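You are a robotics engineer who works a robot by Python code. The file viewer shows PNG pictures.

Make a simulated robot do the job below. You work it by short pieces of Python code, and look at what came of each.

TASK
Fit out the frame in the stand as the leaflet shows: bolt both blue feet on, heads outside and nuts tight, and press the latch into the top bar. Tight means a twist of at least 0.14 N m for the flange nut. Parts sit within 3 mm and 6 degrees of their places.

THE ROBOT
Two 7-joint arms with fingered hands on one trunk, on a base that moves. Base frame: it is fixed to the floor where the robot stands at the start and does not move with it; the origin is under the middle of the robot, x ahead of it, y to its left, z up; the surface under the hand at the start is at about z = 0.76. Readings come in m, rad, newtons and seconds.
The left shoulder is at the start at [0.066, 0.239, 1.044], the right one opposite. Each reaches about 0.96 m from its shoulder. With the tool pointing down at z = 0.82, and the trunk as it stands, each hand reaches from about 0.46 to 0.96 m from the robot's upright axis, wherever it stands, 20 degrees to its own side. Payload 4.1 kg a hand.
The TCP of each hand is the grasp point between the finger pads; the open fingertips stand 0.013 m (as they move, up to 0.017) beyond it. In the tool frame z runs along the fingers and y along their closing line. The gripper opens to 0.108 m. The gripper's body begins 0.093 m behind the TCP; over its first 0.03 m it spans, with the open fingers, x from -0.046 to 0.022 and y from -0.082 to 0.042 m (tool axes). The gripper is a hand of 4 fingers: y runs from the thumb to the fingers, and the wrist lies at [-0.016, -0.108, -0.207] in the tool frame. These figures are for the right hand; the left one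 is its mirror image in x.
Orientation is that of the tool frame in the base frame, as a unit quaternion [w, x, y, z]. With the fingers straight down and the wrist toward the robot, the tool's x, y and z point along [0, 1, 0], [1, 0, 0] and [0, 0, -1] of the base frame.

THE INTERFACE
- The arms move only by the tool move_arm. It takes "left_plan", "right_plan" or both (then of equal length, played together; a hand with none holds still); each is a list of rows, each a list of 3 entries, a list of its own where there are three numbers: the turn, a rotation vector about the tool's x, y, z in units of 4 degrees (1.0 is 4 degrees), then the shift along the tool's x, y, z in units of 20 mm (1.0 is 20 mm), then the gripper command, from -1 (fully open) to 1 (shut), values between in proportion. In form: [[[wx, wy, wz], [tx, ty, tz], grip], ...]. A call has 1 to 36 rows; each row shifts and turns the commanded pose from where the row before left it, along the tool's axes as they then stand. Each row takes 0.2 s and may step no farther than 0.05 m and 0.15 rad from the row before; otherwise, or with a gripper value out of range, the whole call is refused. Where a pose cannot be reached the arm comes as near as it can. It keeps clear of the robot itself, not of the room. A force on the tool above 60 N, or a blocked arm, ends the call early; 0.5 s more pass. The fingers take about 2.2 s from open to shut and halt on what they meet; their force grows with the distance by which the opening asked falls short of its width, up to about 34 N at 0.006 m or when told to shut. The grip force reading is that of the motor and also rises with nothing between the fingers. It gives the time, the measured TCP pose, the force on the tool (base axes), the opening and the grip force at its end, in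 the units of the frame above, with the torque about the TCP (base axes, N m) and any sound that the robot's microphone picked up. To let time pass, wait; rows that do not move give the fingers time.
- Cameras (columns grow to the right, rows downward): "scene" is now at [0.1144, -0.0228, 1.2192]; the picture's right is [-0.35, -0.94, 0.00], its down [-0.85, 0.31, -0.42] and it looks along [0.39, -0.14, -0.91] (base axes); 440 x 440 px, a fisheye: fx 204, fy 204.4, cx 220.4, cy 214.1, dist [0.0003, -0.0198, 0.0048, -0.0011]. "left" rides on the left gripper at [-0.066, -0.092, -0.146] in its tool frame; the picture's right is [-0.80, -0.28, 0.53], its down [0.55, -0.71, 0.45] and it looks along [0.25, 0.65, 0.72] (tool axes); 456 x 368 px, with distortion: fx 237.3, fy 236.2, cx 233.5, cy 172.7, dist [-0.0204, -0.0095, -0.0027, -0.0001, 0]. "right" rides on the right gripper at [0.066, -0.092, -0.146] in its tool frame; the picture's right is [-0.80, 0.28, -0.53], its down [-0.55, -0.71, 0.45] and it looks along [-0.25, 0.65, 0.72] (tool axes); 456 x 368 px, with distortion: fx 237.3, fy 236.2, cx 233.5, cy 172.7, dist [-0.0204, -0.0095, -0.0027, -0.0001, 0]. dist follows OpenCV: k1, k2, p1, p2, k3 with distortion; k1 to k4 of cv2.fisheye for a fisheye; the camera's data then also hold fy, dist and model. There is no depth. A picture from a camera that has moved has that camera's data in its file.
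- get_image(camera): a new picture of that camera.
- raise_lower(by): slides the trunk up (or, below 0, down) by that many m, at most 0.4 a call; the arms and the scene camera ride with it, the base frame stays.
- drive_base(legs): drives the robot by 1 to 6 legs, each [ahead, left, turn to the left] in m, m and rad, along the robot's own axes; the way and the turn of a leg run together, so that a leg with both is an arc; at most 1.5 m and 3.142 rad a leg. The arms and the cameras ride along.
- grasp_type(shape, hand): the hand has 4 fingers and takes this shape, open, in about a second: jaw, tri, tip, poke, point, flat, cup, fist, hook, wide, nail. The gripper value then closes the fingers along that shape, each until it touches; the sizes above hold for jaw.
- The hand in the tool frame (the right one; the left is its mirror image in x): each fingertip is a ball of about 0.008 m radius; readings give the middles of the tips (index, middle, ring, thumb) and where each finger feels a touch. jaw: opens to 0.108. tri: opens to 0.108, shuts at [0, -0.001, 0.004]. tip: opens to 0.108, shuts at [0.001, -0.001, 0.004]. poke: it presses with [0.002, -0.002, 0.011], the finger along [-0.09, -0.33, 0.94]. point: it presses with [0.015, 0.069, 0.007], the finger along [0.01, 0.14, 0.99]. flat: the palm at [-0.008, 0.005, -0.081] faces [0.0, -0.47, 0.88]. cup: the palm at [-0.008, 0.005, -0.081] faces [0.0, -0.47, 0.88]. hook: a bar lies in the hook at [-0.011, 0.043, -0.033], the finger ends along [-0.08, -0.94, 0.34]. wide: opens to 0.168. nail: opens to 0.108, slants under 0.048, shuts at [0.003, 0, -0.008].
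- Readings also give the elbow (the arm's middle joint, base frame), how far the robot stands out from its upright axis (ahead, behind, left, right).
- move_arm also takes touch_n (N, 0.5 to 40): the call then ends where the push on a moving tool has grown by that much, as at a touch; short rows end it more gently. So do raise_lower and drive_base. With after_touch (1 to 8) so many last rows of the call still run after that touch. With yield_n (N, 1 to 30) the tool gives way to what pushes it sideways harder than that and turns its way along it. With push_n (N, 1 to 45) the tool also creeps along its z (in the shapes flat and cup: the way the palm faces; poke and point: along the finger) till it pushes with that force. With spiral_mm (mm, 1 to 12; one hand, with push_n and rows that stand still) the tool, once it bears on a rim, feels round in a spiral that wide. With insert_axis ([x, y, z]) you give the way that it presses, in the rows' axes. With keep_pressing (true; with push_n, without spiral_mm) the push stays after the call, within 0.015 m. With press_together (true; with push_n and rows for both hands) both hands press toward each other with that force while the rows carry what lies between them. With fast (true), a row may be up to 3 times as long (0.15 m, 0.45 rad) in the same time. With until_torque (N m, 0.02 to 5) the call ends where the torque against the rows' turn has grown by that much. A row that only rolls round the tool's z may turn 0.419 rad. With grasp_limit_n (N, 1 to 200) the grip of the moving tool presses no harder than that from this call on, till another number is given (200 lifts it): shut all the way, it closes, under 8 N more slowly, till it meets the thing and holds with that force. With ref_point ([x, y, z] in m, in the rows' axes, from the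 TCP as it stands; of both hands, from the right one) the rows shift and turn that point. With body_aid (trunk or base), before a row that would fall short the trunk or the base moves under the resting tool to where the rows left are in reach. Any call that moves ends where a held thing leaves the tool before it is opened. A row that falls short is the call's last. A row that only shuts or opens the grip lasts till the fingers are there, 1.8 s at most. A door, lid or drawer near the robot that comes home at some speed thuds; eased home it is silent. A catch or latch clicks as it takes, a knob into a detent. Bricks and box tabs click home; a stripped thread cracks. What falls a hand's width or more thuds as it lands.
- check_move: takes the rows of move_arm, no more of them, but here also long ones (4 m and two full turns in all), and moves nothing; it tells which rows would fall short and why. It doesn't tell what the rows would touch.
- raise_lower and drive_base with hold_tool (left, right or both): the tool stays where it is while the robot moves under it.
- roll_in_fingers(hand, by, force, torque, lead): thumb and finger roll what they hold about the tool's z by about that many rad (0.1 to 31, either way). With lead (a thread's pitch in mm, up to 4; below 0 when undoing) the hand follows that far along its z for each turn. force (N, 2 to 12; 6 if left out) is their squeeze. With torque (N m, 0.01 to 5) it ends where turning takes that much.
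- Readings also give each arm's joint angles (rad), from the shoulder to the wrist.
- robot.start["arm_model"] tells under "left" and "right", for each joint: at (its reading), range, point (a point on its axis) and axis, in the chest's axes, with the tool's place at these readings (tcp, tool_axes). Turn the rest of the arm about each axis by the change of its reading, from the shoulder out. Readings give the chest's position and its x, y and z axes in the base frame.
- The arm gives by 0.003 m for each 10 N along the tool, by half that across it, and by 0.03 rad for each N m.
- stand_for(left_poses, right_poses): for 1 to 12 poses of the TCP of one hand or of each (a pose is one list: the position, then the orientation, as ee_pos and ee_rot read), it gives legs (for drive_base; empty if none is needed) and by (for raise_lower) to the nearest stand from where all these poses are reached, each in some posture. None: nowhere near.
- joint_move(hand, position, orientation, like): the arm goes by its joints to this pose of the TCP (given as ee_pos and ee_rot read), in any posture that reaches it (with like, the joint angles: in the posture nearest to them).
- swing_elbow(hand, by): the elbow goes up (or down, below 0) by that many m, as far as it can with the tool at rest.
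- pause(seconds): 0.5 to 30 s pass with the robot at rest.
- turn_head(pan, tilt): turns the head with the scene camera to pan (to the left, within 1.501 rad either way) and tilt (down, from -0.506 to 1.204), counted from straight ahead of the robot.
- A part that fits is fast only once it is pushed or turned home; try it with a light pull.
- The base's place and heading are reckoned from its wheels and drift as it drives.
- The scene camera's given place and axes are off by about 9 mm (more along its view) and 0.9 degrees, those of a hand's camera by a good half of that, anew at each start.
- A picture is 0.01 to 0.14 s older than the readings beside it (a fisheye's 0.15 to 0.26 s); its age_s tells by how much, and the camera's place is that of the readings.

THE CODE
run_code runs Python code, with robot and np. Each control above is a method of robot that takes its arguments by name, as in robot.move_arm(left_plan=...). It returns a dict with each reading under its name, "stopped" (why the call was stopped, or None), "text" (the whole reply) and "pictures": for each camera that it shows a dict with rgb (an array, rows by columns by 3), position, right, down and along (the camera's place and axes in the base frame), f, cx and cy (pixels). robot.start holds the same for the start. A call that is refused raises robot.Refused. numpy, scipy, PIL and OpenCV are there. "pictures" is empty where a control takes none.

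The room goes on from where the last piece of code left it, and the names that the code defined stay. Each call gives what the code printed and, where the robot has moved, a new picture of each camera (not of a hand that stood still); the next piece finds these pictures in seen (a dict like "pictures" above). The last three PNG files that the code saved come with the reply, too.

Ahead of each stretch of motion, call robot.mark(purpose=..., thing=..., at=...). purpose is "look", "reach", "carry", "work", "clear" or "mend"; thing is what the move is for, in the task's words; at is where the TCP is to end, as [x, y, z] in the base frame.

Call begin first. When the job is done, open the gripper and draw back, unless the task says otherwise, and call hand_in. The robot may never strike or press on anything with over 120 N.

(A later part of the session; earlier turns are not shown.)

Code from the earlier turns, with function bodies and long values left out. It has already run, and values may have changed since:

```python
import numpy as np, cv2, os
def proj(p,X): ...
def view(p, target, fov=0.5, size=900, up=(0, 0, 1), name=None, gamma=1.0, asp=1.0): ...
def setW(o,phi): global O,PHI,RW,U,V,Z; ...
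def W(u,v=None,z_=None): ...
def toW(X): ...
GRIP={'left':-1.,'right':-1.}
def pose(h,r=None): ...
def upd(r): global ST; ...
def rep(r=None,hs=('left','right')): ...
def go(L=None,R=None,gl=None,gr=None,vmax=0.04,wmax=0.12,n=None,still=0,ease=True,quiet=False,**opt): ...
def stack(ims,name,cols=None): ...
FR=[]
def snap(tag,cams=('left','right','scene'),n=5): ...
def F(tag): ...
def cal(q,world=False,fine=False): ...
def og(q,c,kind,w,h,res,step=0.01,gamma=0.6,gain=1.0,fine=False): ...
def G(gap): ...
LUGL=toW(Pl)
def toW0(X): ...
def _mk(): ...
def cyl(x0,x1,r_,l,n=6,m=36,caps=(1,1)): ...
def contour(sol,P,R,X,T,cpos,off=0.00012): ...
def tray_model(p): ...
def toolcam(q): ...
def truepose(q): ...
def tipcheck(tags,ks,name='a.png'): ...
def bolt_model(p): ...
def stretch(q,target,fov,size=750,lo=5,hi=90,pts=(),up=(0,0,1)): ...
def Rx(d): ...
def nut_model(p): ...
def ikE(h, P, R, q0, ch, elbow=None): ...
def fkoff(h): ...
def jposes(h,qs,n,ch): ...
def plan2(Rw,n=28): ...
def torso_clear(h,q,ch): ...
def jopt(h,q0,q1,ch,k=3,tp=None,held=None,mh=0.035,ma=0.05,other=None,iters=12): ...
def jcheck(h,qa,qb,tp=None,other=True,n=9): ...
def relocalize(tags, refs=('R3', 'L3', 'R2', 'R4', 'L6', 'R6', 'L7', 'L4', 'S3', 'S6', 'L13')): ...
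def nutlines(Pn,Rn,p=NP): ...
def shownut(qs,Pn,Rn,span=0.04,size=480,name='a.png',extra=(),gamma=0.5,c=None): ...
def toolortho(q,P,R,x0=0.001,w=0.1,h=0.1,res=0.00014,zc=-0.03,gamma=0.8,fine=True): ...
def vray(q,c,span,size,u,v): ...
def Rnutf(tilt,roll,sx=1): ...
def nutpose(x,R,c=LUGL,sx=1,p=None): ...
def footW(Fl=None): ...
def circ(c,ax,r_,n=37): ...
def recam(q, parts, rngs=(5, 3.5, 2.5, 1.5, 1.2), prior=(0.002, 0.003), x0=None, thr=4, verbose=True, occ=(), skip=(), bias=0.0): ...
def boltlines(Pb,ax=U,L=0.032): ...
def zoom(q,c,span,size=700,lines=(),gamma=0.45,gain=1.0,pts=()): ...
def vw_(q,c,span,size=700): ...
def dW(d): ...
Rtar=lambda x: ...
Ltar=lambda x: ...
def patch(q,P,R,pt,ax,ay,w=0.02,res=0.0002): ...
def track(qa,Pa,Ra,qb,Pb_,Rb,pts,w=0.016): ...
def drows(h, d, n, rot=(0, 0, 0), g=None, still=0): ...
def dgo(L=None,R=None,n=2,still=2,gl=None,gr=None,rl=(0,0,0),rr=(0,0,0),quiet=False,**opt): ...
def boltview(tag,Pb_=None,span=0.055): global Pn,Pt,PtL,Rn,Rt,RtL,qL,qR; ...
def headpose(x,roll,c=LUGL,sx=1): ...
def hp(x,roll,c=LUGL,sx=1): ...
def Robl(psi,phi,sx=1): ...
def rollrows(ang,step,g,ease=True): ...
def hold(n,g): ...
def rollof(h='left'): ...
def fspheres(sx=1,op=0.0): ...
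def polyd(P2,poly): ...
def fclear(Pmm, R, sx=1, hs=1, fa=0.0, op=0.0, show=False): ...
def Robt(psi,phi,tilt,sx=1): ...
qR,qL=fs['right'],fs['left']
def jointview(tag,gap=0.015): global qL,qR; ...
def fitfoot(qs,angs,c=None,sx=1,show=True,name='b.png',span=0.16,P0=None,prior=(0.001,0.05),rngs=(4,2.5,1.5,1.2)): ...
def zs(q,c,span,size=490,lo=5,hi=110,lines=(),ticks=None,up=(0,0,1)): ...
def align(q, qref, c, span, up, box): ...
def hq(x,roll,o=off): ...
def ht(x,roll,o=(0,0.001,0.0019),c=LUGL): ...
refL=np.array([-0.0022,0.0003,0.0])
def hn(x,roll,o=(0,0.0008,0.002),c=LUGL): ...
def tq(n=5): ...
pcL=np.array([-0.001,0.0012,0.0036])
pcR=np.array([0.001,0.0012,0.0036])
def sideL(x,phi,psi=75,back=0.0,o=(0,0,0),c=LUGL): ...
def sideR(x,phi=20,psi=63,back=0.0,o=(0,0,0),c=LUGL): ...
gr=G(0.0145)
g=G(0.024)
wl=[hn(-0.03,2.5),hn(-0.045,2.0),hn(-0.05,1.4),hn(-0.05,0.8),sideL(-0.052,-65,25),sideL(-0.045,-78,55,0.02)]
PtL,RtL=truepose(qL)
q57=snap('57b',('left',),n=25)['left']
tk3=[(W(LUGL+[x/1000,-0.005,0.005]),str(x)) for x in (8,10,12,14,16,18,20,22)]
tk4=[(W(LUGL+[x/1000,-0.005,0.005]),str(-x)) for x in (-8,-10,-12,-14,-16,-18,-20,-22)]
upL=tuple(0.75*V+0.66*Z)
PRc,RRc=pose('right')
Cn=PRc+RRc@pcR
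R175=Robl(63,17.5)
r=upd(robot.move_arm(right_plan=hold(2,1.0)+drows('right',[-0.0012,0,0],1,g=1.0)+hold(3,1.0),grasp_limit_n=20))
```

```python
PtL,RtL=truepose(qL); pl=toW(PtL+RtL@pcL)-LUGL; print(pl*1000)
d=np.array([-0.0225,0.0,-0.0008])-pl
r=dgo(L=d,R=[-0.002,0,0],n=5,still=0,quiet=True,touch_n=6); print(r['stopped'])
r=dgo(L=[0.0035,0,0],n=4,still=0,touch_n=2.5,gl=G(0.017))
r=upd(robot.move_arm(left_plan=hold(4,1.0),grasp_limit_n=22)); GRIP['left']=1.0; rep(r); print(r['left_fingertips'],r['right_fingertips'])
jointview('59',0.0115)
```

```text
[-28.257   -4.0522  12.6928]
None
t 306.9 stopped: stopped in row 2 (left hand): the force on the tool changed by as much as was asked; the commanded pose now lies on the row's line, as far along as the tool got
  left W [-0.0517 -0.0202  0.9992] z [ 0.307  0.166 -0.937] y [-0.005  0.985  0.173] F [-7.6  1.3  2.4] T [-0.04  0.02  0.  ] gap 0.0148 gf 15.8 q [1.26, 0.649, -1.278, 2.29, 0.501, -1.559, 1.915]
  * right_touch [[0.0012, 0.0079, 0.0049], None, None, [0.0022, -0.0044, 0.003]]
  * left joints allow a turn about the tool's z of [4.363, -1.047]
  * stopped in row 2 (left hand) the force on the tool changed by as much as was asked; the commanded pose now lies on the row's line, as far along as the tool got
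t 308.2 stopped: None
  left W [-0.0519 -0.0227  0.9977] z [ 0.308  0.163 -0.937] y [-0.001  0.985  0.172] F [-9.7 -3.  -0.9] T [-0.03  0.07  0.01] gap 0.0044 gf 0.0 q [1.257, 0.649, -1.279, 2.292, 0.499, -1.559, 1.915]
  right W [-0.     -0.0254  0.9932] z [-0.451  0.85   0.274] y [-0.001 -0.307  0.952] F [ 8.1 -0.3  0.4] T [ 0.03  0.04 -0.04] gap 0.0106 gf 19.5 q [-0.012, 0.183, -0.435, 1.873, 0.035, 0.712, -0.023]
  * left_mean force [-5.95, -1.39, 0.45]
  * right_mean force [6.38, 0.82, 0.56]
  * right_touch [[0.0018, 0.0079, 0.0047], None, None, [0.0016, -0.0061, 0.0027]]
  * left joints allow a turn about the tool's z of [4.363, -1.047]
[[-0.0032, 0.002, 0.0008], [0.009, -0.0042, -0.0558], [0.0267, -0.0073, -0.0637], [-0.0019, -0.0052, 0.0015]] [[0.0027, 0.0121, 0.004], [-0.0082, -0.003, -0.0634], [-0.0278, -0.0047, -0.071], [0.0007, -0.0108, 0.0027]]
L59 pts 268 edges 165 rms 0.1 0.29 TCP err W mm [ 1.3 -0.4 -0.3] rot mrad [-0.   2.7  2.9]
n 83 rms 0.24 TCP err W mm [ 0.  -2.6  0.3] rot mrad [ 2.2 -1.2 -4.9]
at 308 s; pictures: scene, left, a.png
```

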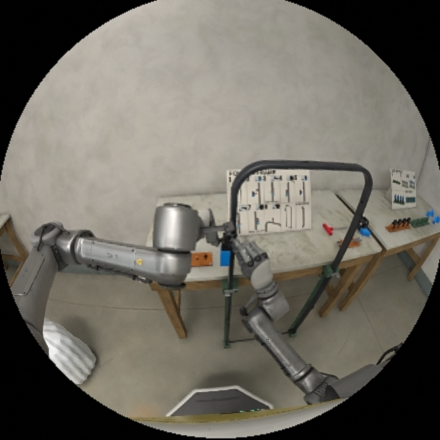

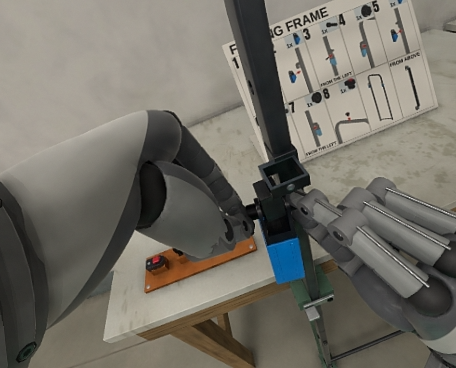

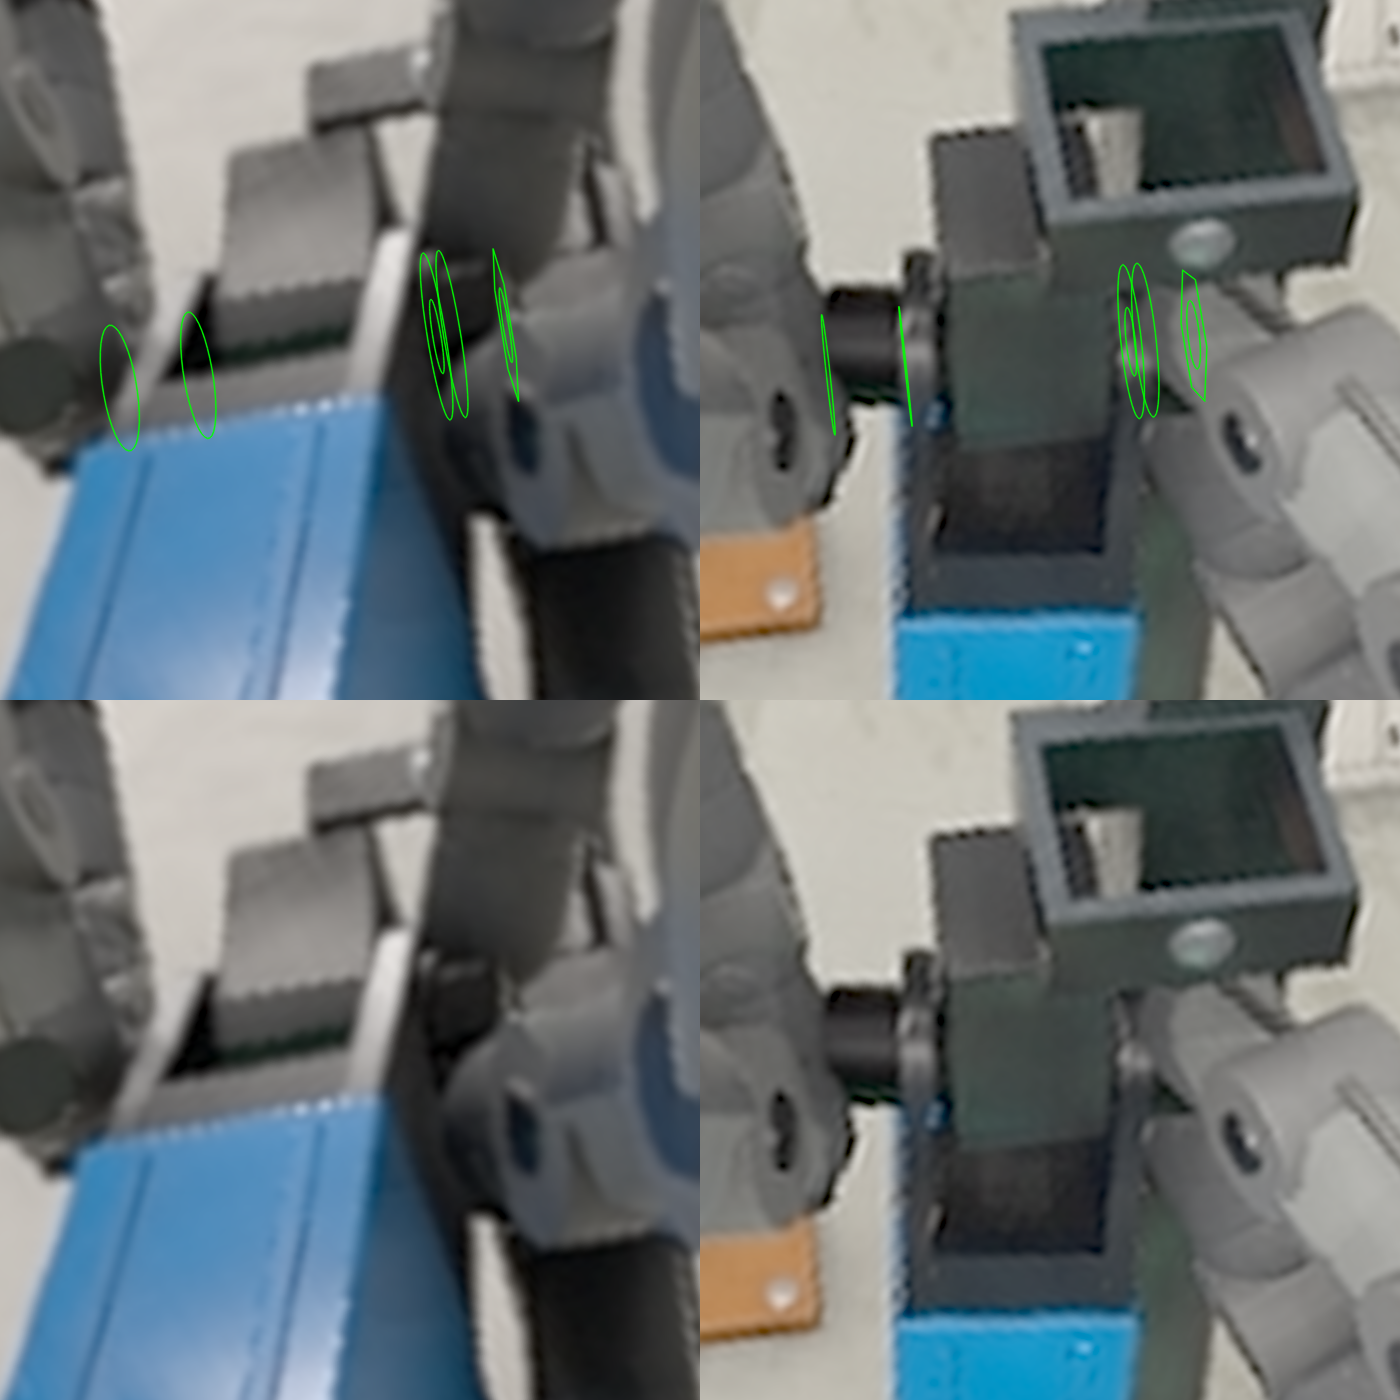

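```python
g=G(0.024)
r=upd(robot.move_arm(left_plan=hold(2,g)+drows('left',[0.0,-0.001,-0.0005],1,g=g))); GRIP['left']=g
r=dgo(L=[0.007,0,0],n=7,still=0,touch_n=2.5); print(r['left_fingertips'])
jointview('60',0.0115); PtL,RtL=truepose(qL); print('left pinch',((toW(PtL+RtL@pcL)-LUGL)*1000).round(2))
```

```text
t 311.3 stopped: None
  left W [-0.0389 -0.0227  0.9979] z [ 0.31   0.163 -0.937] y [-0.001  0.985  0.171] F [0.5 0.1 0.1] T [-0.02  0.02  0.01] gap 0.024 gf 0.2 q [1.265, 0.621, -1.279, 2.278, 0.499, -1.569, 1.922]
  * right_touch [[0.002, 0.0082, 0.0042], None, None, [0.0017, -0.0055, 0.003]]
  * left joints allow a turn about the tool's z of [4.189, -1.047]
[[-0.0004, 0.0199, 0.0049], [0.0092, -0.0042, -0.0512], [0.0269, -0.0073, -0.0601], [0.0006, -0.0206, 0.0034]]
L60 pts 322 edges 138 rms 0.1 0.22 TCP err W mm [-0.3 -0.5 -0.2] rot mrad [3.2 1.4 1.8]
n 76 rms 0.25 TCP err W mm [ 0.1 -2.7 -0.6] rot mrad [ 1.3  0.3 -6.3]
left pinch [-15.34   1.13  -0.03]
at 311 s; pictures: scene, left, a.png
```

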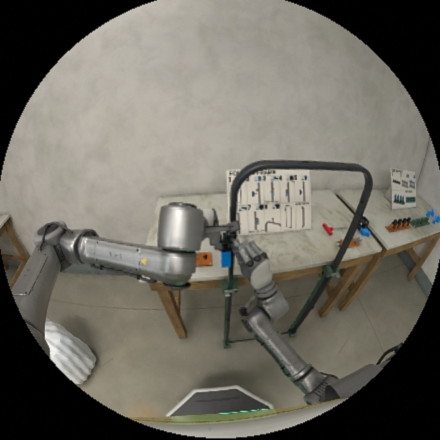

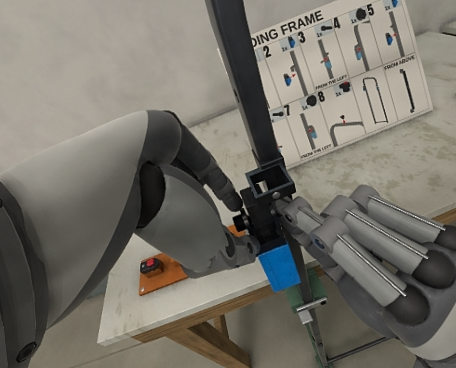

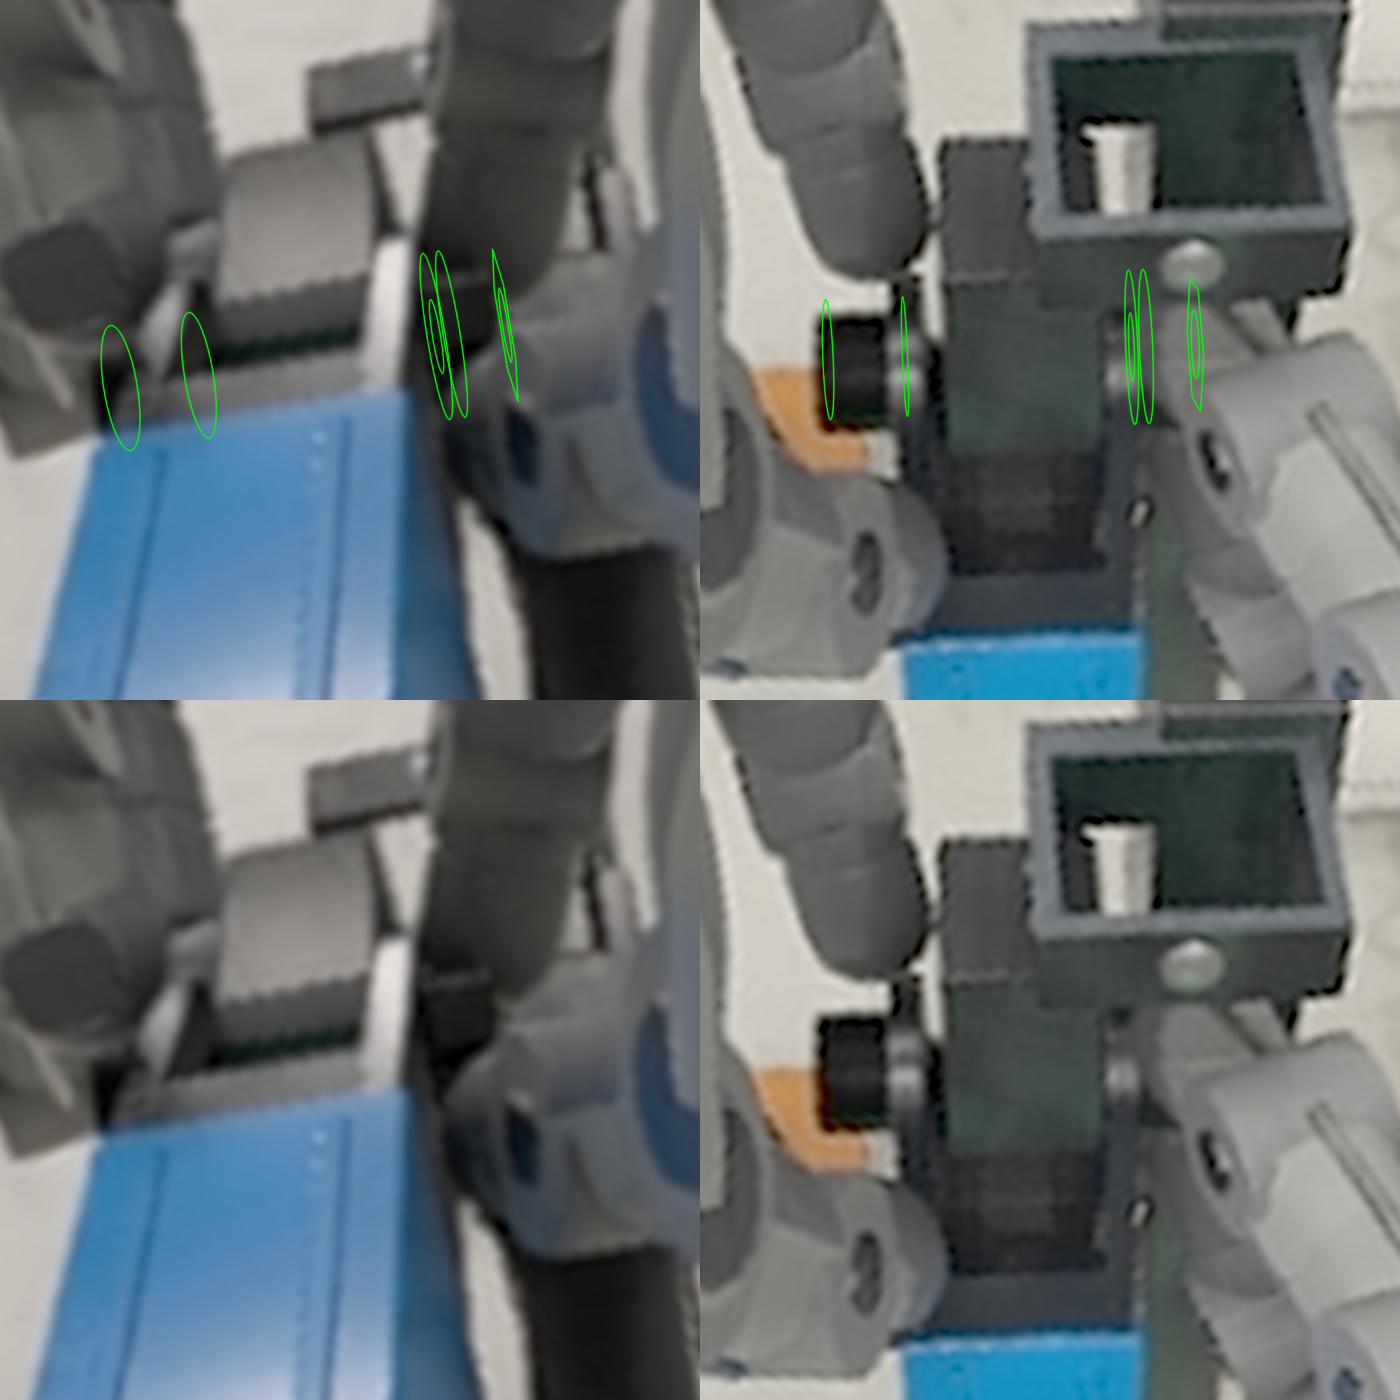

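```python
r=upd(robot.move_arm(left_plan=drows('left',[-0.0048,-0.0009,-0.0006],2,g=g)+hold(1,g)+hold(4,1.0),grasp_limit_n=20)); GRIP['left']=1.0; rep(r); print(r['left_fingertips'],r['right_fingertips'])
jointview('61',0.0115); PtL,RtL=truepose(qL); print('left pinch',((toW(PtL+RtL@pcL)-LUGL)*1000).round(2))
Pf2,Rf2=fitfoot([qL,qR],(-14,-10,-6))
```

```text
t 313.9 stopped: None
  left W [-0.0452 -0.0237  0.9981] z [ 0.31   0.163 -0.937] y [-0.001  0.985  0.171] F [-1.4  0.2 -0.1] T [-0.04 -0.01 -0.01] gap 0.0082 gf 8.9 q [1.258, 0.634, -1.279, 2.288, 0.497, -1.567, 1.92]
  right W [-0.0003 -0.0252  0.9929] z [-0.452  0.85   0.272] y [-0.003 -0.306  0.952] F [4.1 0.1 0.8] T [ 0.02 -0.01 -0.02] gap 0.0107 gf 19.9 q [-0.014, 0.183, -0.436, 1.873, 0.033, 0.712, -0.023]
  * left_mean force [-0.76, 0.24, 0.06]
  * left_touch [[-0.0014, 0.0073, 0.0035], None, None, [-0.0015, -0.0053, 0.004]]
  * right_mean force [3.38, 0.3, 0.24]
  * right_touch [[0.0013, 0.0071, 0.004], None, None, [0.0025, -0.0052, 0.003]]
  * left joints allow a turn about the tool's z of [4.363, -1.047]
[[0.0, 0.0121, 0.0041], [0.0091, -0.0034, -0.0574], [0.0261, -0.0076, -0.0656], [-0.0009, -0.0115, 0.003]] [[0.0012, 0.0127, 0.0038], [-0.0082, -0.003, -0.0634], [-0.0278, -0.0047, -0.071], [0.0007, -0.0108, 0.0027]]
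L61 pts 300 edges 155 rms 0.11 0.22 TCP err W mm [ 1.  -0.1 -0.2] rot mrad [-0.5  1.1  2.2]
n 88 rms 0.25 TCP err W mm [ 0.1 -2.3 -0.3] rot mrad [ 3.1  1.2 -4.3]
left pinch [-20.36   0.53   0.16]
-14 score 189.5 rel to lug mm [-0.72  0.31 -1.69] rot deg [-12.07   1.55  -0.71]
-10 score 193.4 rel to lug mm [-0.74  0.37 -1.67] rot deg [-12.1    1.54  -0.73]
-6 score 174.7 rel to lug mm [-0.77 -0.19 -1.3 ] rot deg [-10.55   1.36  -0.21]
at 314 s; pictures: scene, left, a.png, b.png
```

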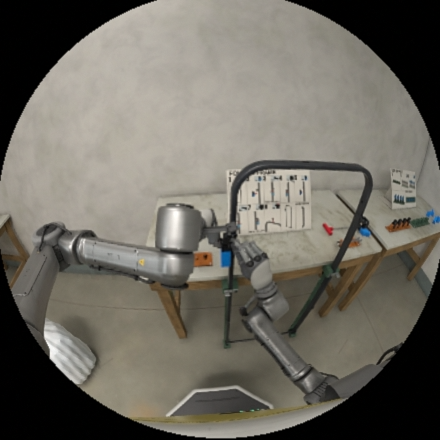

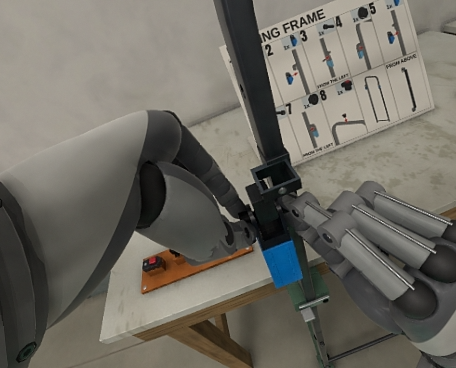

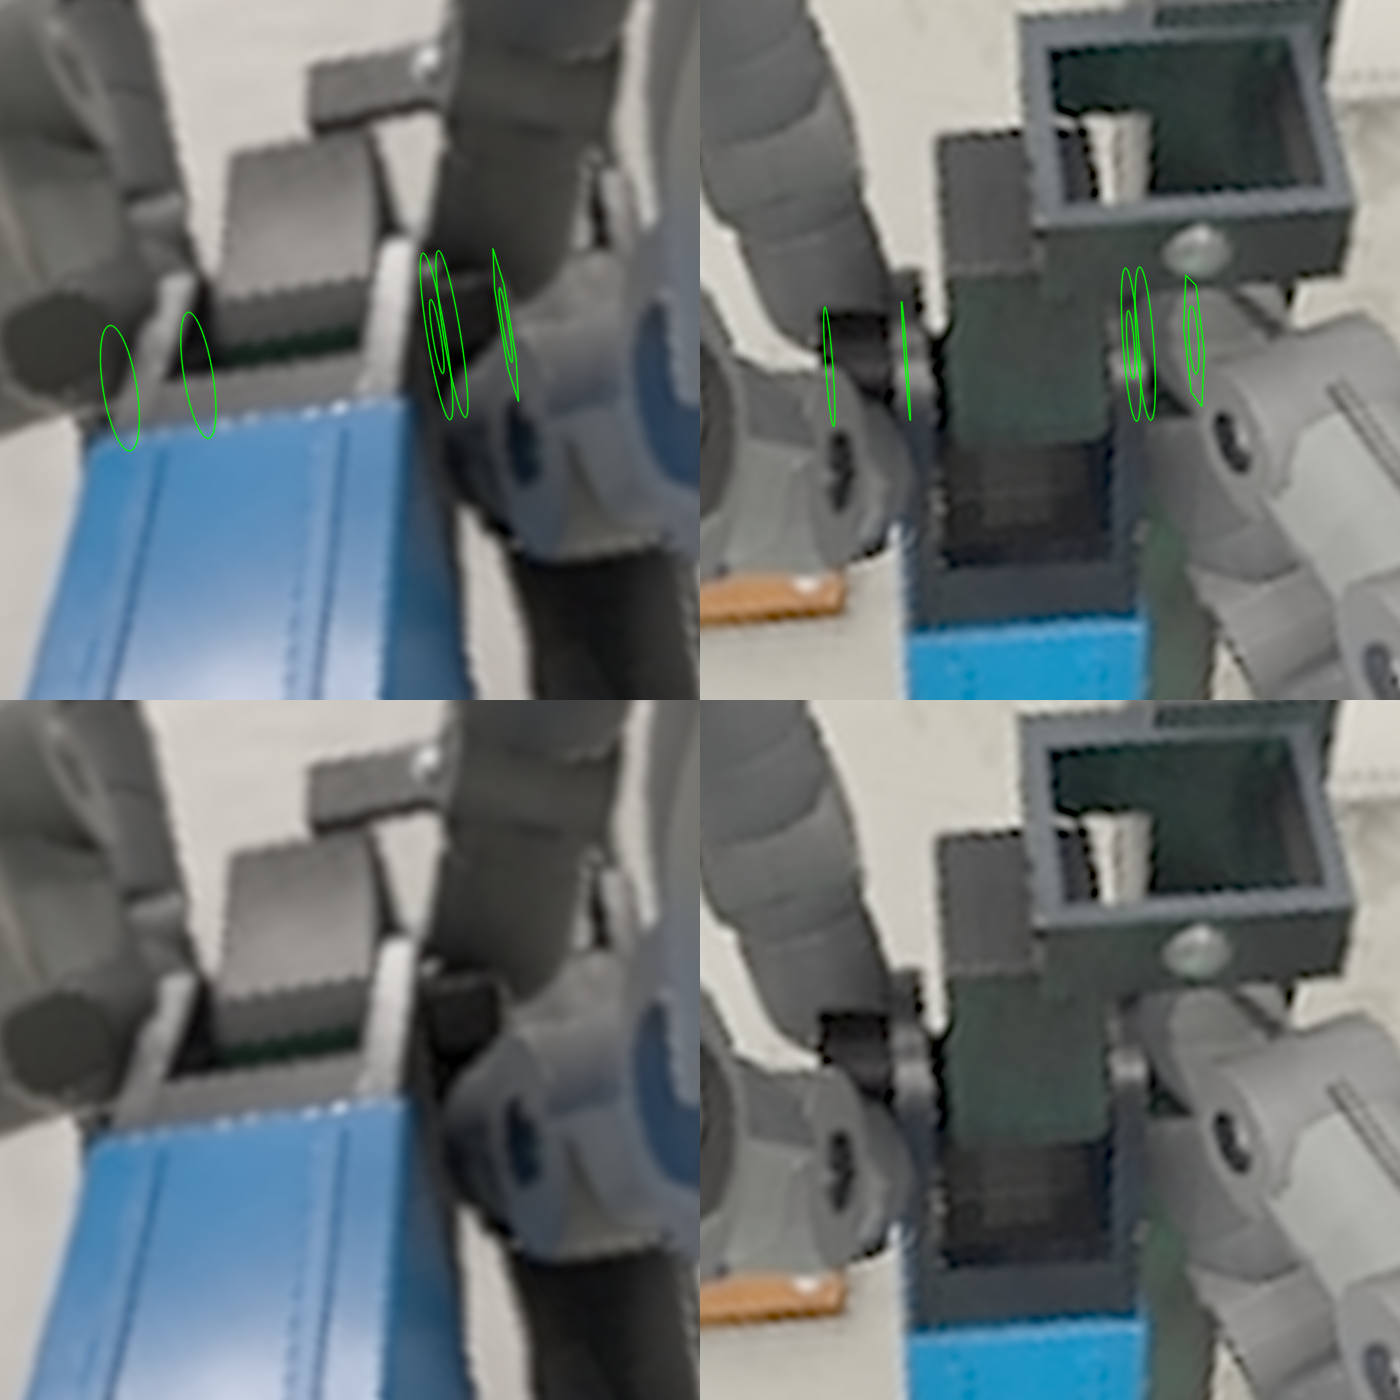

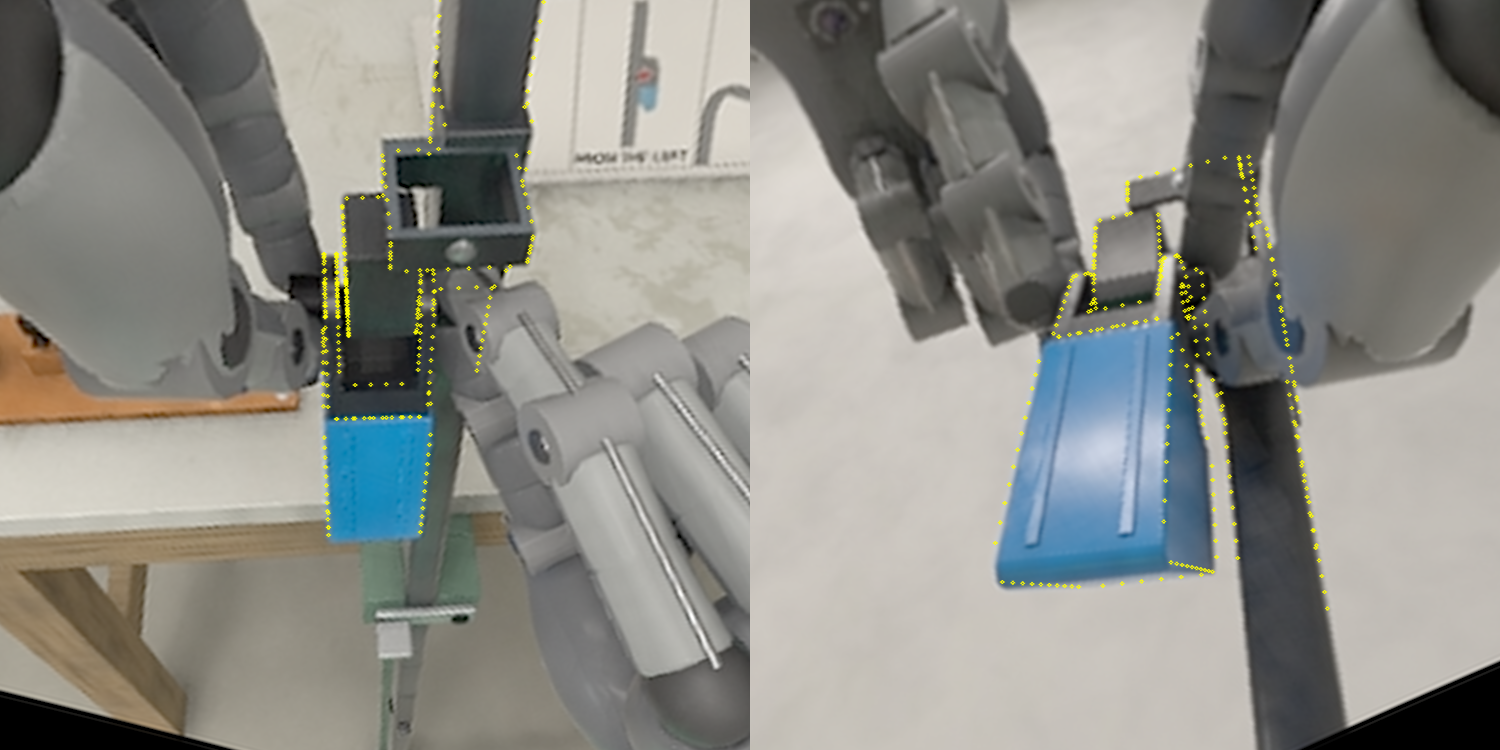

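```python
def turnrows(h,ang,step,g=1.0,axis=U):
    R=pose(h)[1]; n=max(1,int(np.ceil(abs(ang)/step))); w=R.T@axis*ang/n/np.radians(4)
    return [[w.tolist(),[0,0,0],g]]*n
def phiof(h):
    y=RW.T@pose(h)[1][:,1]; return float(np.degrees(np.arctan2(-y[1],y[2])))
refS=[-0.0014,0.001,0.0037]
r=upd(robot.move_arm(left_plan=drows('left',[0.0018,0,0],2,g=1.0)+hold(2,1.0),grasp_limit_n=24)); rep(r,['left'])
r=upd(robot.move_arm(left_plan=turnrows('left',0.8,0.04),until_torque=0.08,ref_point=refS)); rep(r); print(phiof('left'),r['left_fingertips'],r['right_fingertips'])
A=tq(2)
jointview('62',0.0115)
Pf2,Rf2=fitfoot([qL,qR],(-12,-7,-2,4,10))
```

```text
t 315.2 stopped: None
  left W [-0.0455 -0.0233  0.997 ] z [ 0.31   0.163 -0.937] y [-0.001  0.985  0.171] F [-4.4  0.7  0.2] T [0.   0.03 0.07] gap 0.0094 gf 23.7 q [1.26, 0.63, -1.279, 2.286, 0.497, -1.569, 1.92]
  * left_mean force [-3.61, 0.38, -0.17]
  * left_touch [[-0.0029, 0.0073, 0.0041], None, None, [-0.0013, -0.0033, 0.0028]]
  * right_mean force [4.31, 0.57, 0.01]
  * right_touch [[0.0009, 0.0072, 0.0041], None, None, [0.0019, -0.0056, 0.0028]]
  * left joints allow a turn about the tool's z of [4.363, -1.047]
t 320.9 stopped: None
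  left W [-0.0431 -0.0265  0.9949] z [ 0.311  0.785 -0.535] y [0.002 0.563 0.827] F [-4.3  1.3  1.7] T [-0.08  0.01  0.04] gap 0.0082 gf 23.8 q [1.171, 0.55, -1.723, 2.155, -0.607, -1.689, 2.007]
  right W [ 0.0007 -0.0293  0.992 ] z [-0.453  0.848  0.276] y [-0.001 -0.31   0.951] F [  5.9 -11.3   0.7] T [0.11 0.03 0.08] gap 0.0098 gf 5.4 q [-0.019, 0.187, -0.438, 1.876, 0.031, 0.719, -0.021]
  * left_touch [[-0.0024, 0.0092, 0.0039], None, None, [-0.0012, -0.0046, 0.0038]]
  * right_touch [[0.0029, 0.007, 0.0103], None, None, [0.0025, -0.0054, 0.0056]]
  * left joints allow a turn about the tool's z of [3.84, -1.396]
-34.23859491910827 [[-0.0011, 0.0122, 0.0046], [0.0091, -0.0034, -0.0625], [0.0273, -0.0052, -0.071], [-0.0014, -0.0093, 0.0019]] [[0.0016, 0.0063, 0.002], [-0.0087, -0.0043, -0.0552], [-0.0275, -0.0069, -0.0639], [0.001, -0.0091, 0.0022]]
TL [-0.091 -0.062  0.04 ] TR [0.104 0.019 0.045] FL [-3.46  0.55  0.75] FR [  6.17 -10.9   -0.45] u samples [-0.09 -0.09] [0.1  0.11]
L62 pts 24 edges 138 rms 0.17 0.27 TCP err W mm [-0.4 -0.7  1.2] rot mrad [-0.4 -0.3  3.1]
n 82 rms 0.26 TCP err W mm [ 0.3 -3.8 -0.1] rot mrad [ 1.3  3.4 -2.3]
-12 score 125.1 rel to lug mm [ 0.47 -3.13 -0.48] rot deg [-8.13  1.52  0.43]
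-7 score 135.3 rel to lug mm [ 0.47  0.46 -0.27] rot deg [-2.56  1.65  1.59]
-2 score 120.7 rel to lug mm [ 1.1   1.14 -0.29] rot deg [-1.62  1.47 -1.91]
4 score 144.7 rel to lug mm [0.7  1.14 0.88] rot deg [9.19 0.76 0.11]
10 score 147.2 rel to lug mm [ 0.78 -1.07  1.41] rot deg [14.02 -0.86 -0.15]
at 322 s; pictures: scene, right, left, a.png, b.png
```

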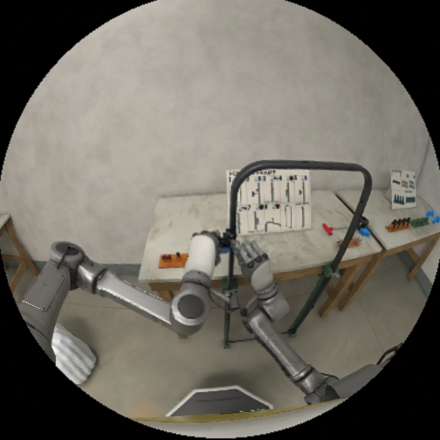

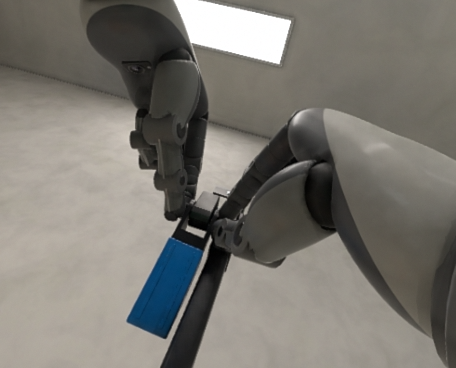

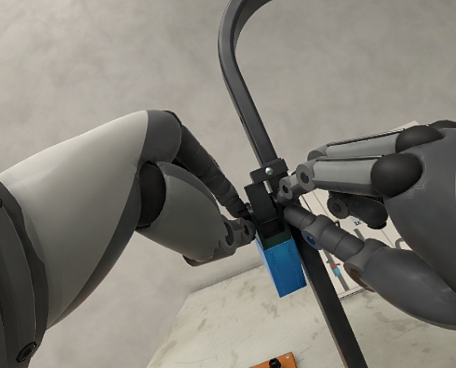

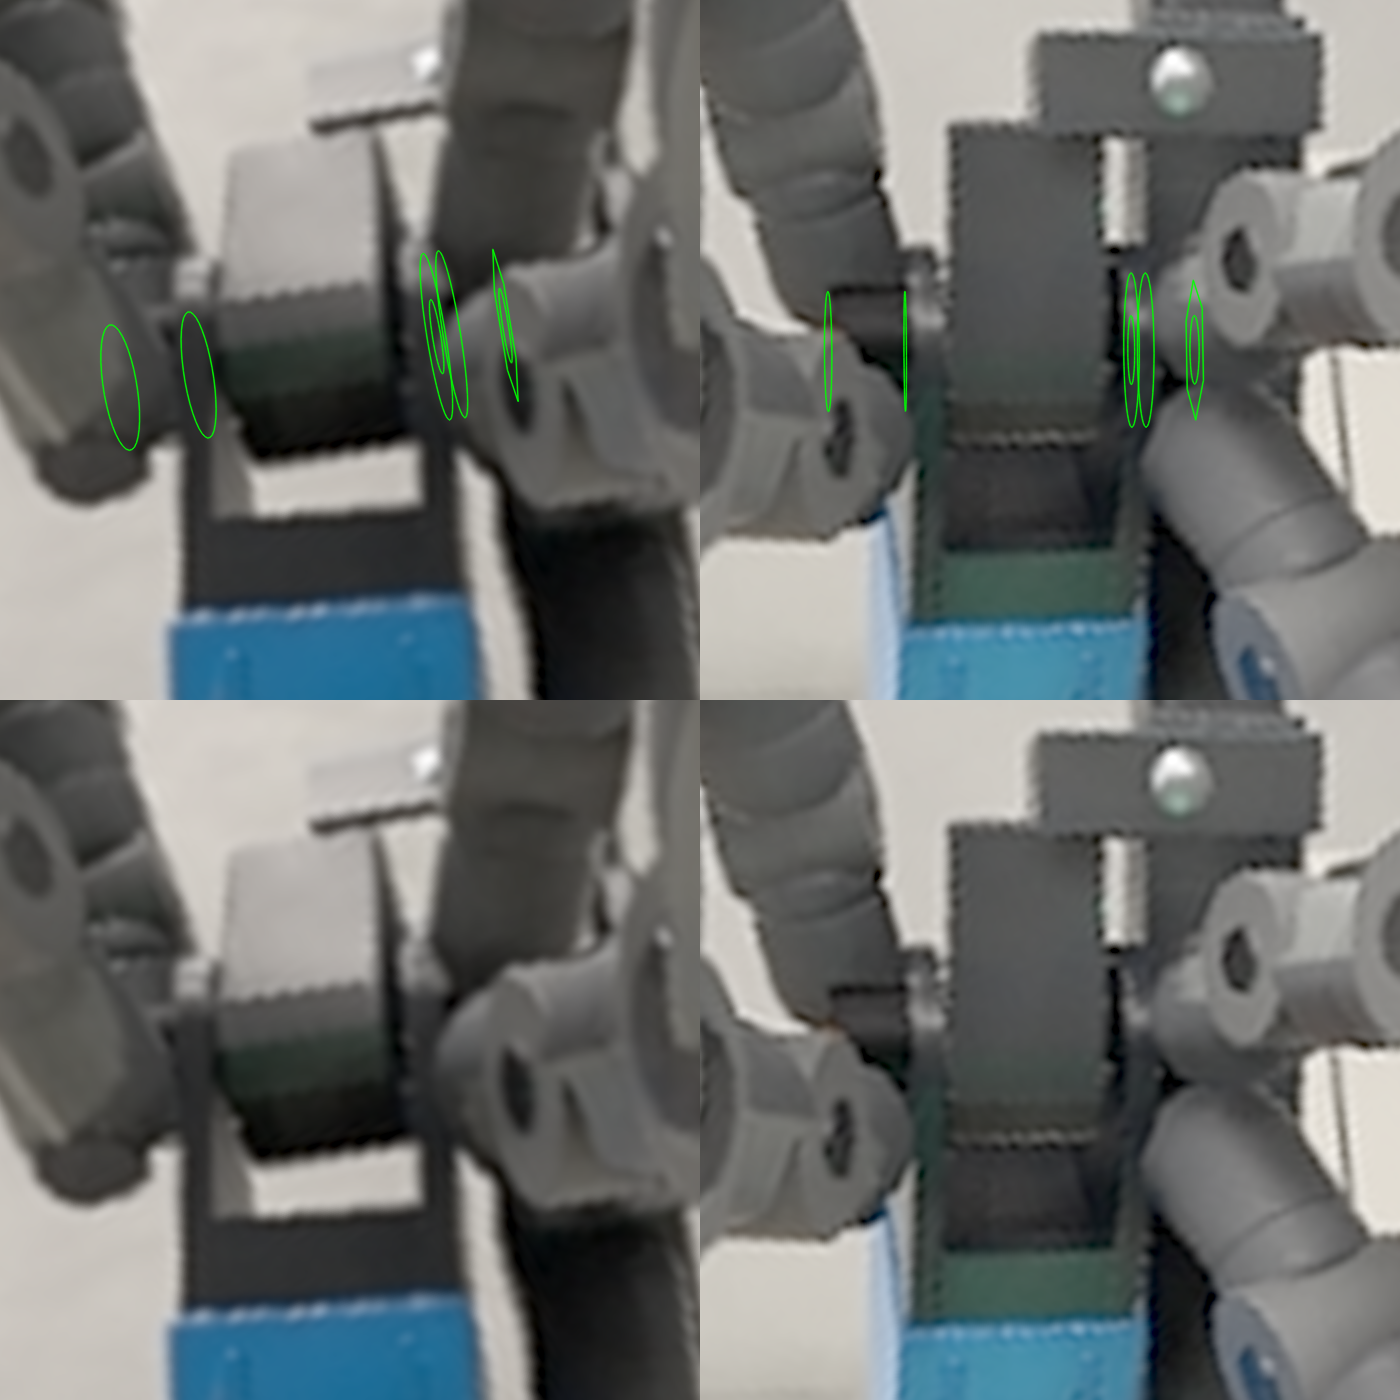

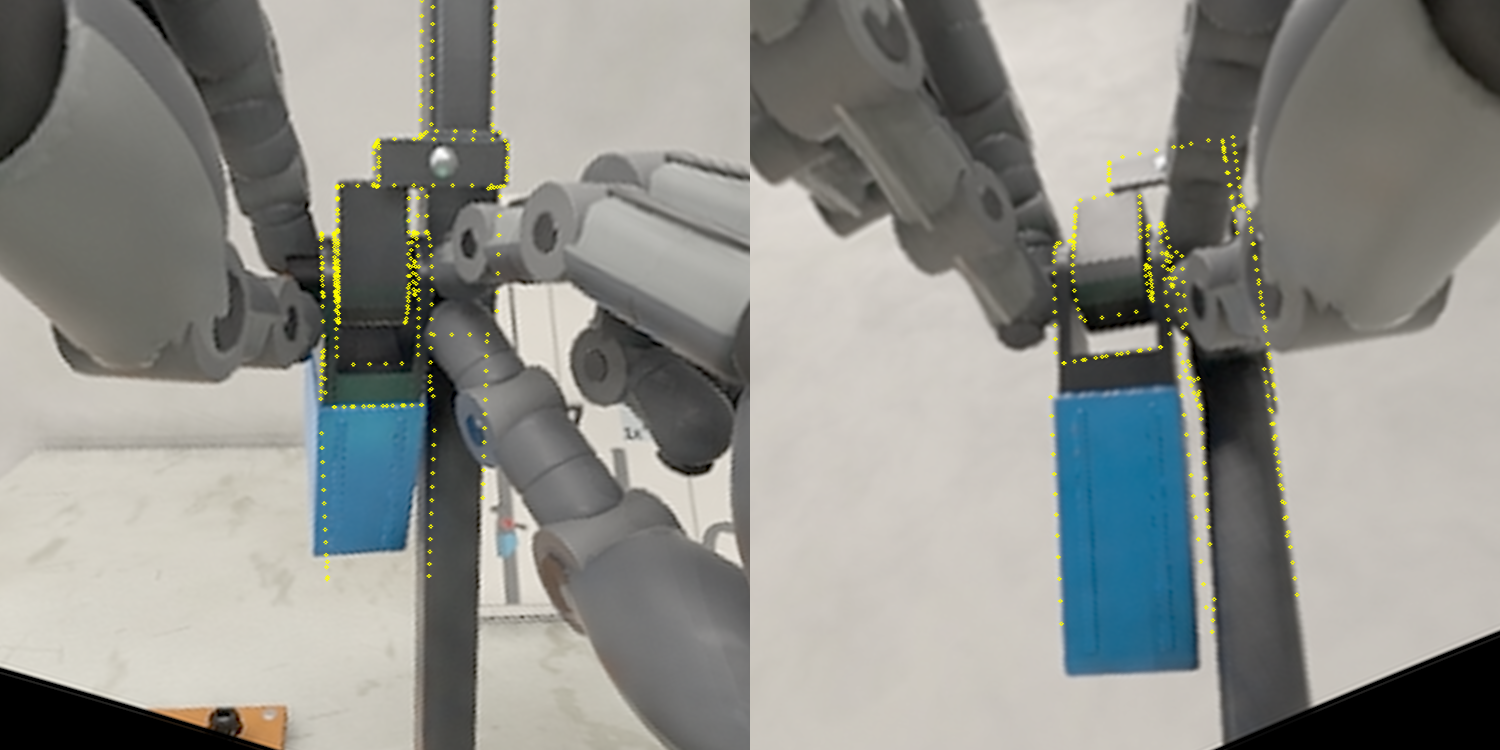

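```python
X=W(0.62,0.12,0.775); cand=[]
for q in FR:
    c=cal(q); uv=proj(c,X); d=np.linalg.norm(X-c['position'])
    if (X-c['position'])@c['along']>0 and 10<uv[0]<q['rgb'].shape[1]-10 and 10<uv[1]<q['rgb'].shape[0]-10: cand.append((round(d/c['f']*1000,2),q['tag'] if 'tag' in q else q.get('name'),uv.round(),toW(c['position']).round(2)))
for x in sorted(cand,key=lambda x:x[0])[:14]: print(x)
print(list(FR[0].keys()))
```

```text
(np.float64(2.47), 'R4', array([336., 186.]), array([ 0.2 , -0.18,  1.05]))
(np.float64(2.56), 'L8', array([137., 162.]), array([0.02, 0.13, 0.89]))
(np.float64(2.61), 'L9', array([148., 167.]), array([0.02, 0.13, 0.92]))
(np.float64(2.66), 'L7', array([153., 172.]), array([0.01, 0.12, 0.93]))
(np.float64(2.93), 'R2', array([293., 203.]), array([ 0.29, -0.32,  1.2 ]))
(np.float64(3.4), 'R11', array([339.,  22.]), array([-0.03, -0.34,  0.89]))
(np.float64(3.4), 'R12', array([339.,  22.]), array([-0.03, -0.34,  0.89]))
(np.float64(3.4), 'R13', array([339.,  22.]), array([-0.03, -0.34,  0.89]))
(np.float64(3.41), 'R21', array([338.,  81.]), array([-0.11, -0.19,  0.93]))
(np.float64(3.41), 'R24', array([338.,  82.]), array([-0.11, -0.19,  0.93]))
(np.float64(3.42), 'R15', array([338.,  81.]), array([-0.11, -0.19,  0.93]))
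(np.float64(3.42), 'R16', array([338.,  80.]), array([-0.11, -0.19,  0.93]))
(np.float64(3.42), 'R20', array([338.,  80.]), array([-0.11, -0.19,  0.93]))
(np.float64(3.42), 'R22', array([337.,  81.]), array([-0.11, -0.19,  0.93]))
['position', 'right', 'down', 'along', 'f', 'cx', 'cy', 'fy', 'dist', 'model', 'age_s', 'rgb', 'cam', 'tag', 'stand', 'st', 'e', '_c', '_g']
at 322 s; pictures: none, as the robot has not moved
```

```python
stack([og(F(t),[0.62,0.13,0.776],'top',0.26,0.26,0.00055,step=0.02,gamma=0.8,fine=True) for t in ('R4','R2','L53','L43','L52','L49')],'a.png',3)
stack([view(cal(F(t),fine=True),W(0.62,0.12,0.775),0.22/np.linalg.norm(W(0.62,0.12,0.775)-cal(F(t))['position']),490,gamma=0.8)['rgb'] for t in ('R4','R2','L53','L43','L8','R11')],'b.png',3)
```

```text
at 322 s; pictures: a.png, b.png
```

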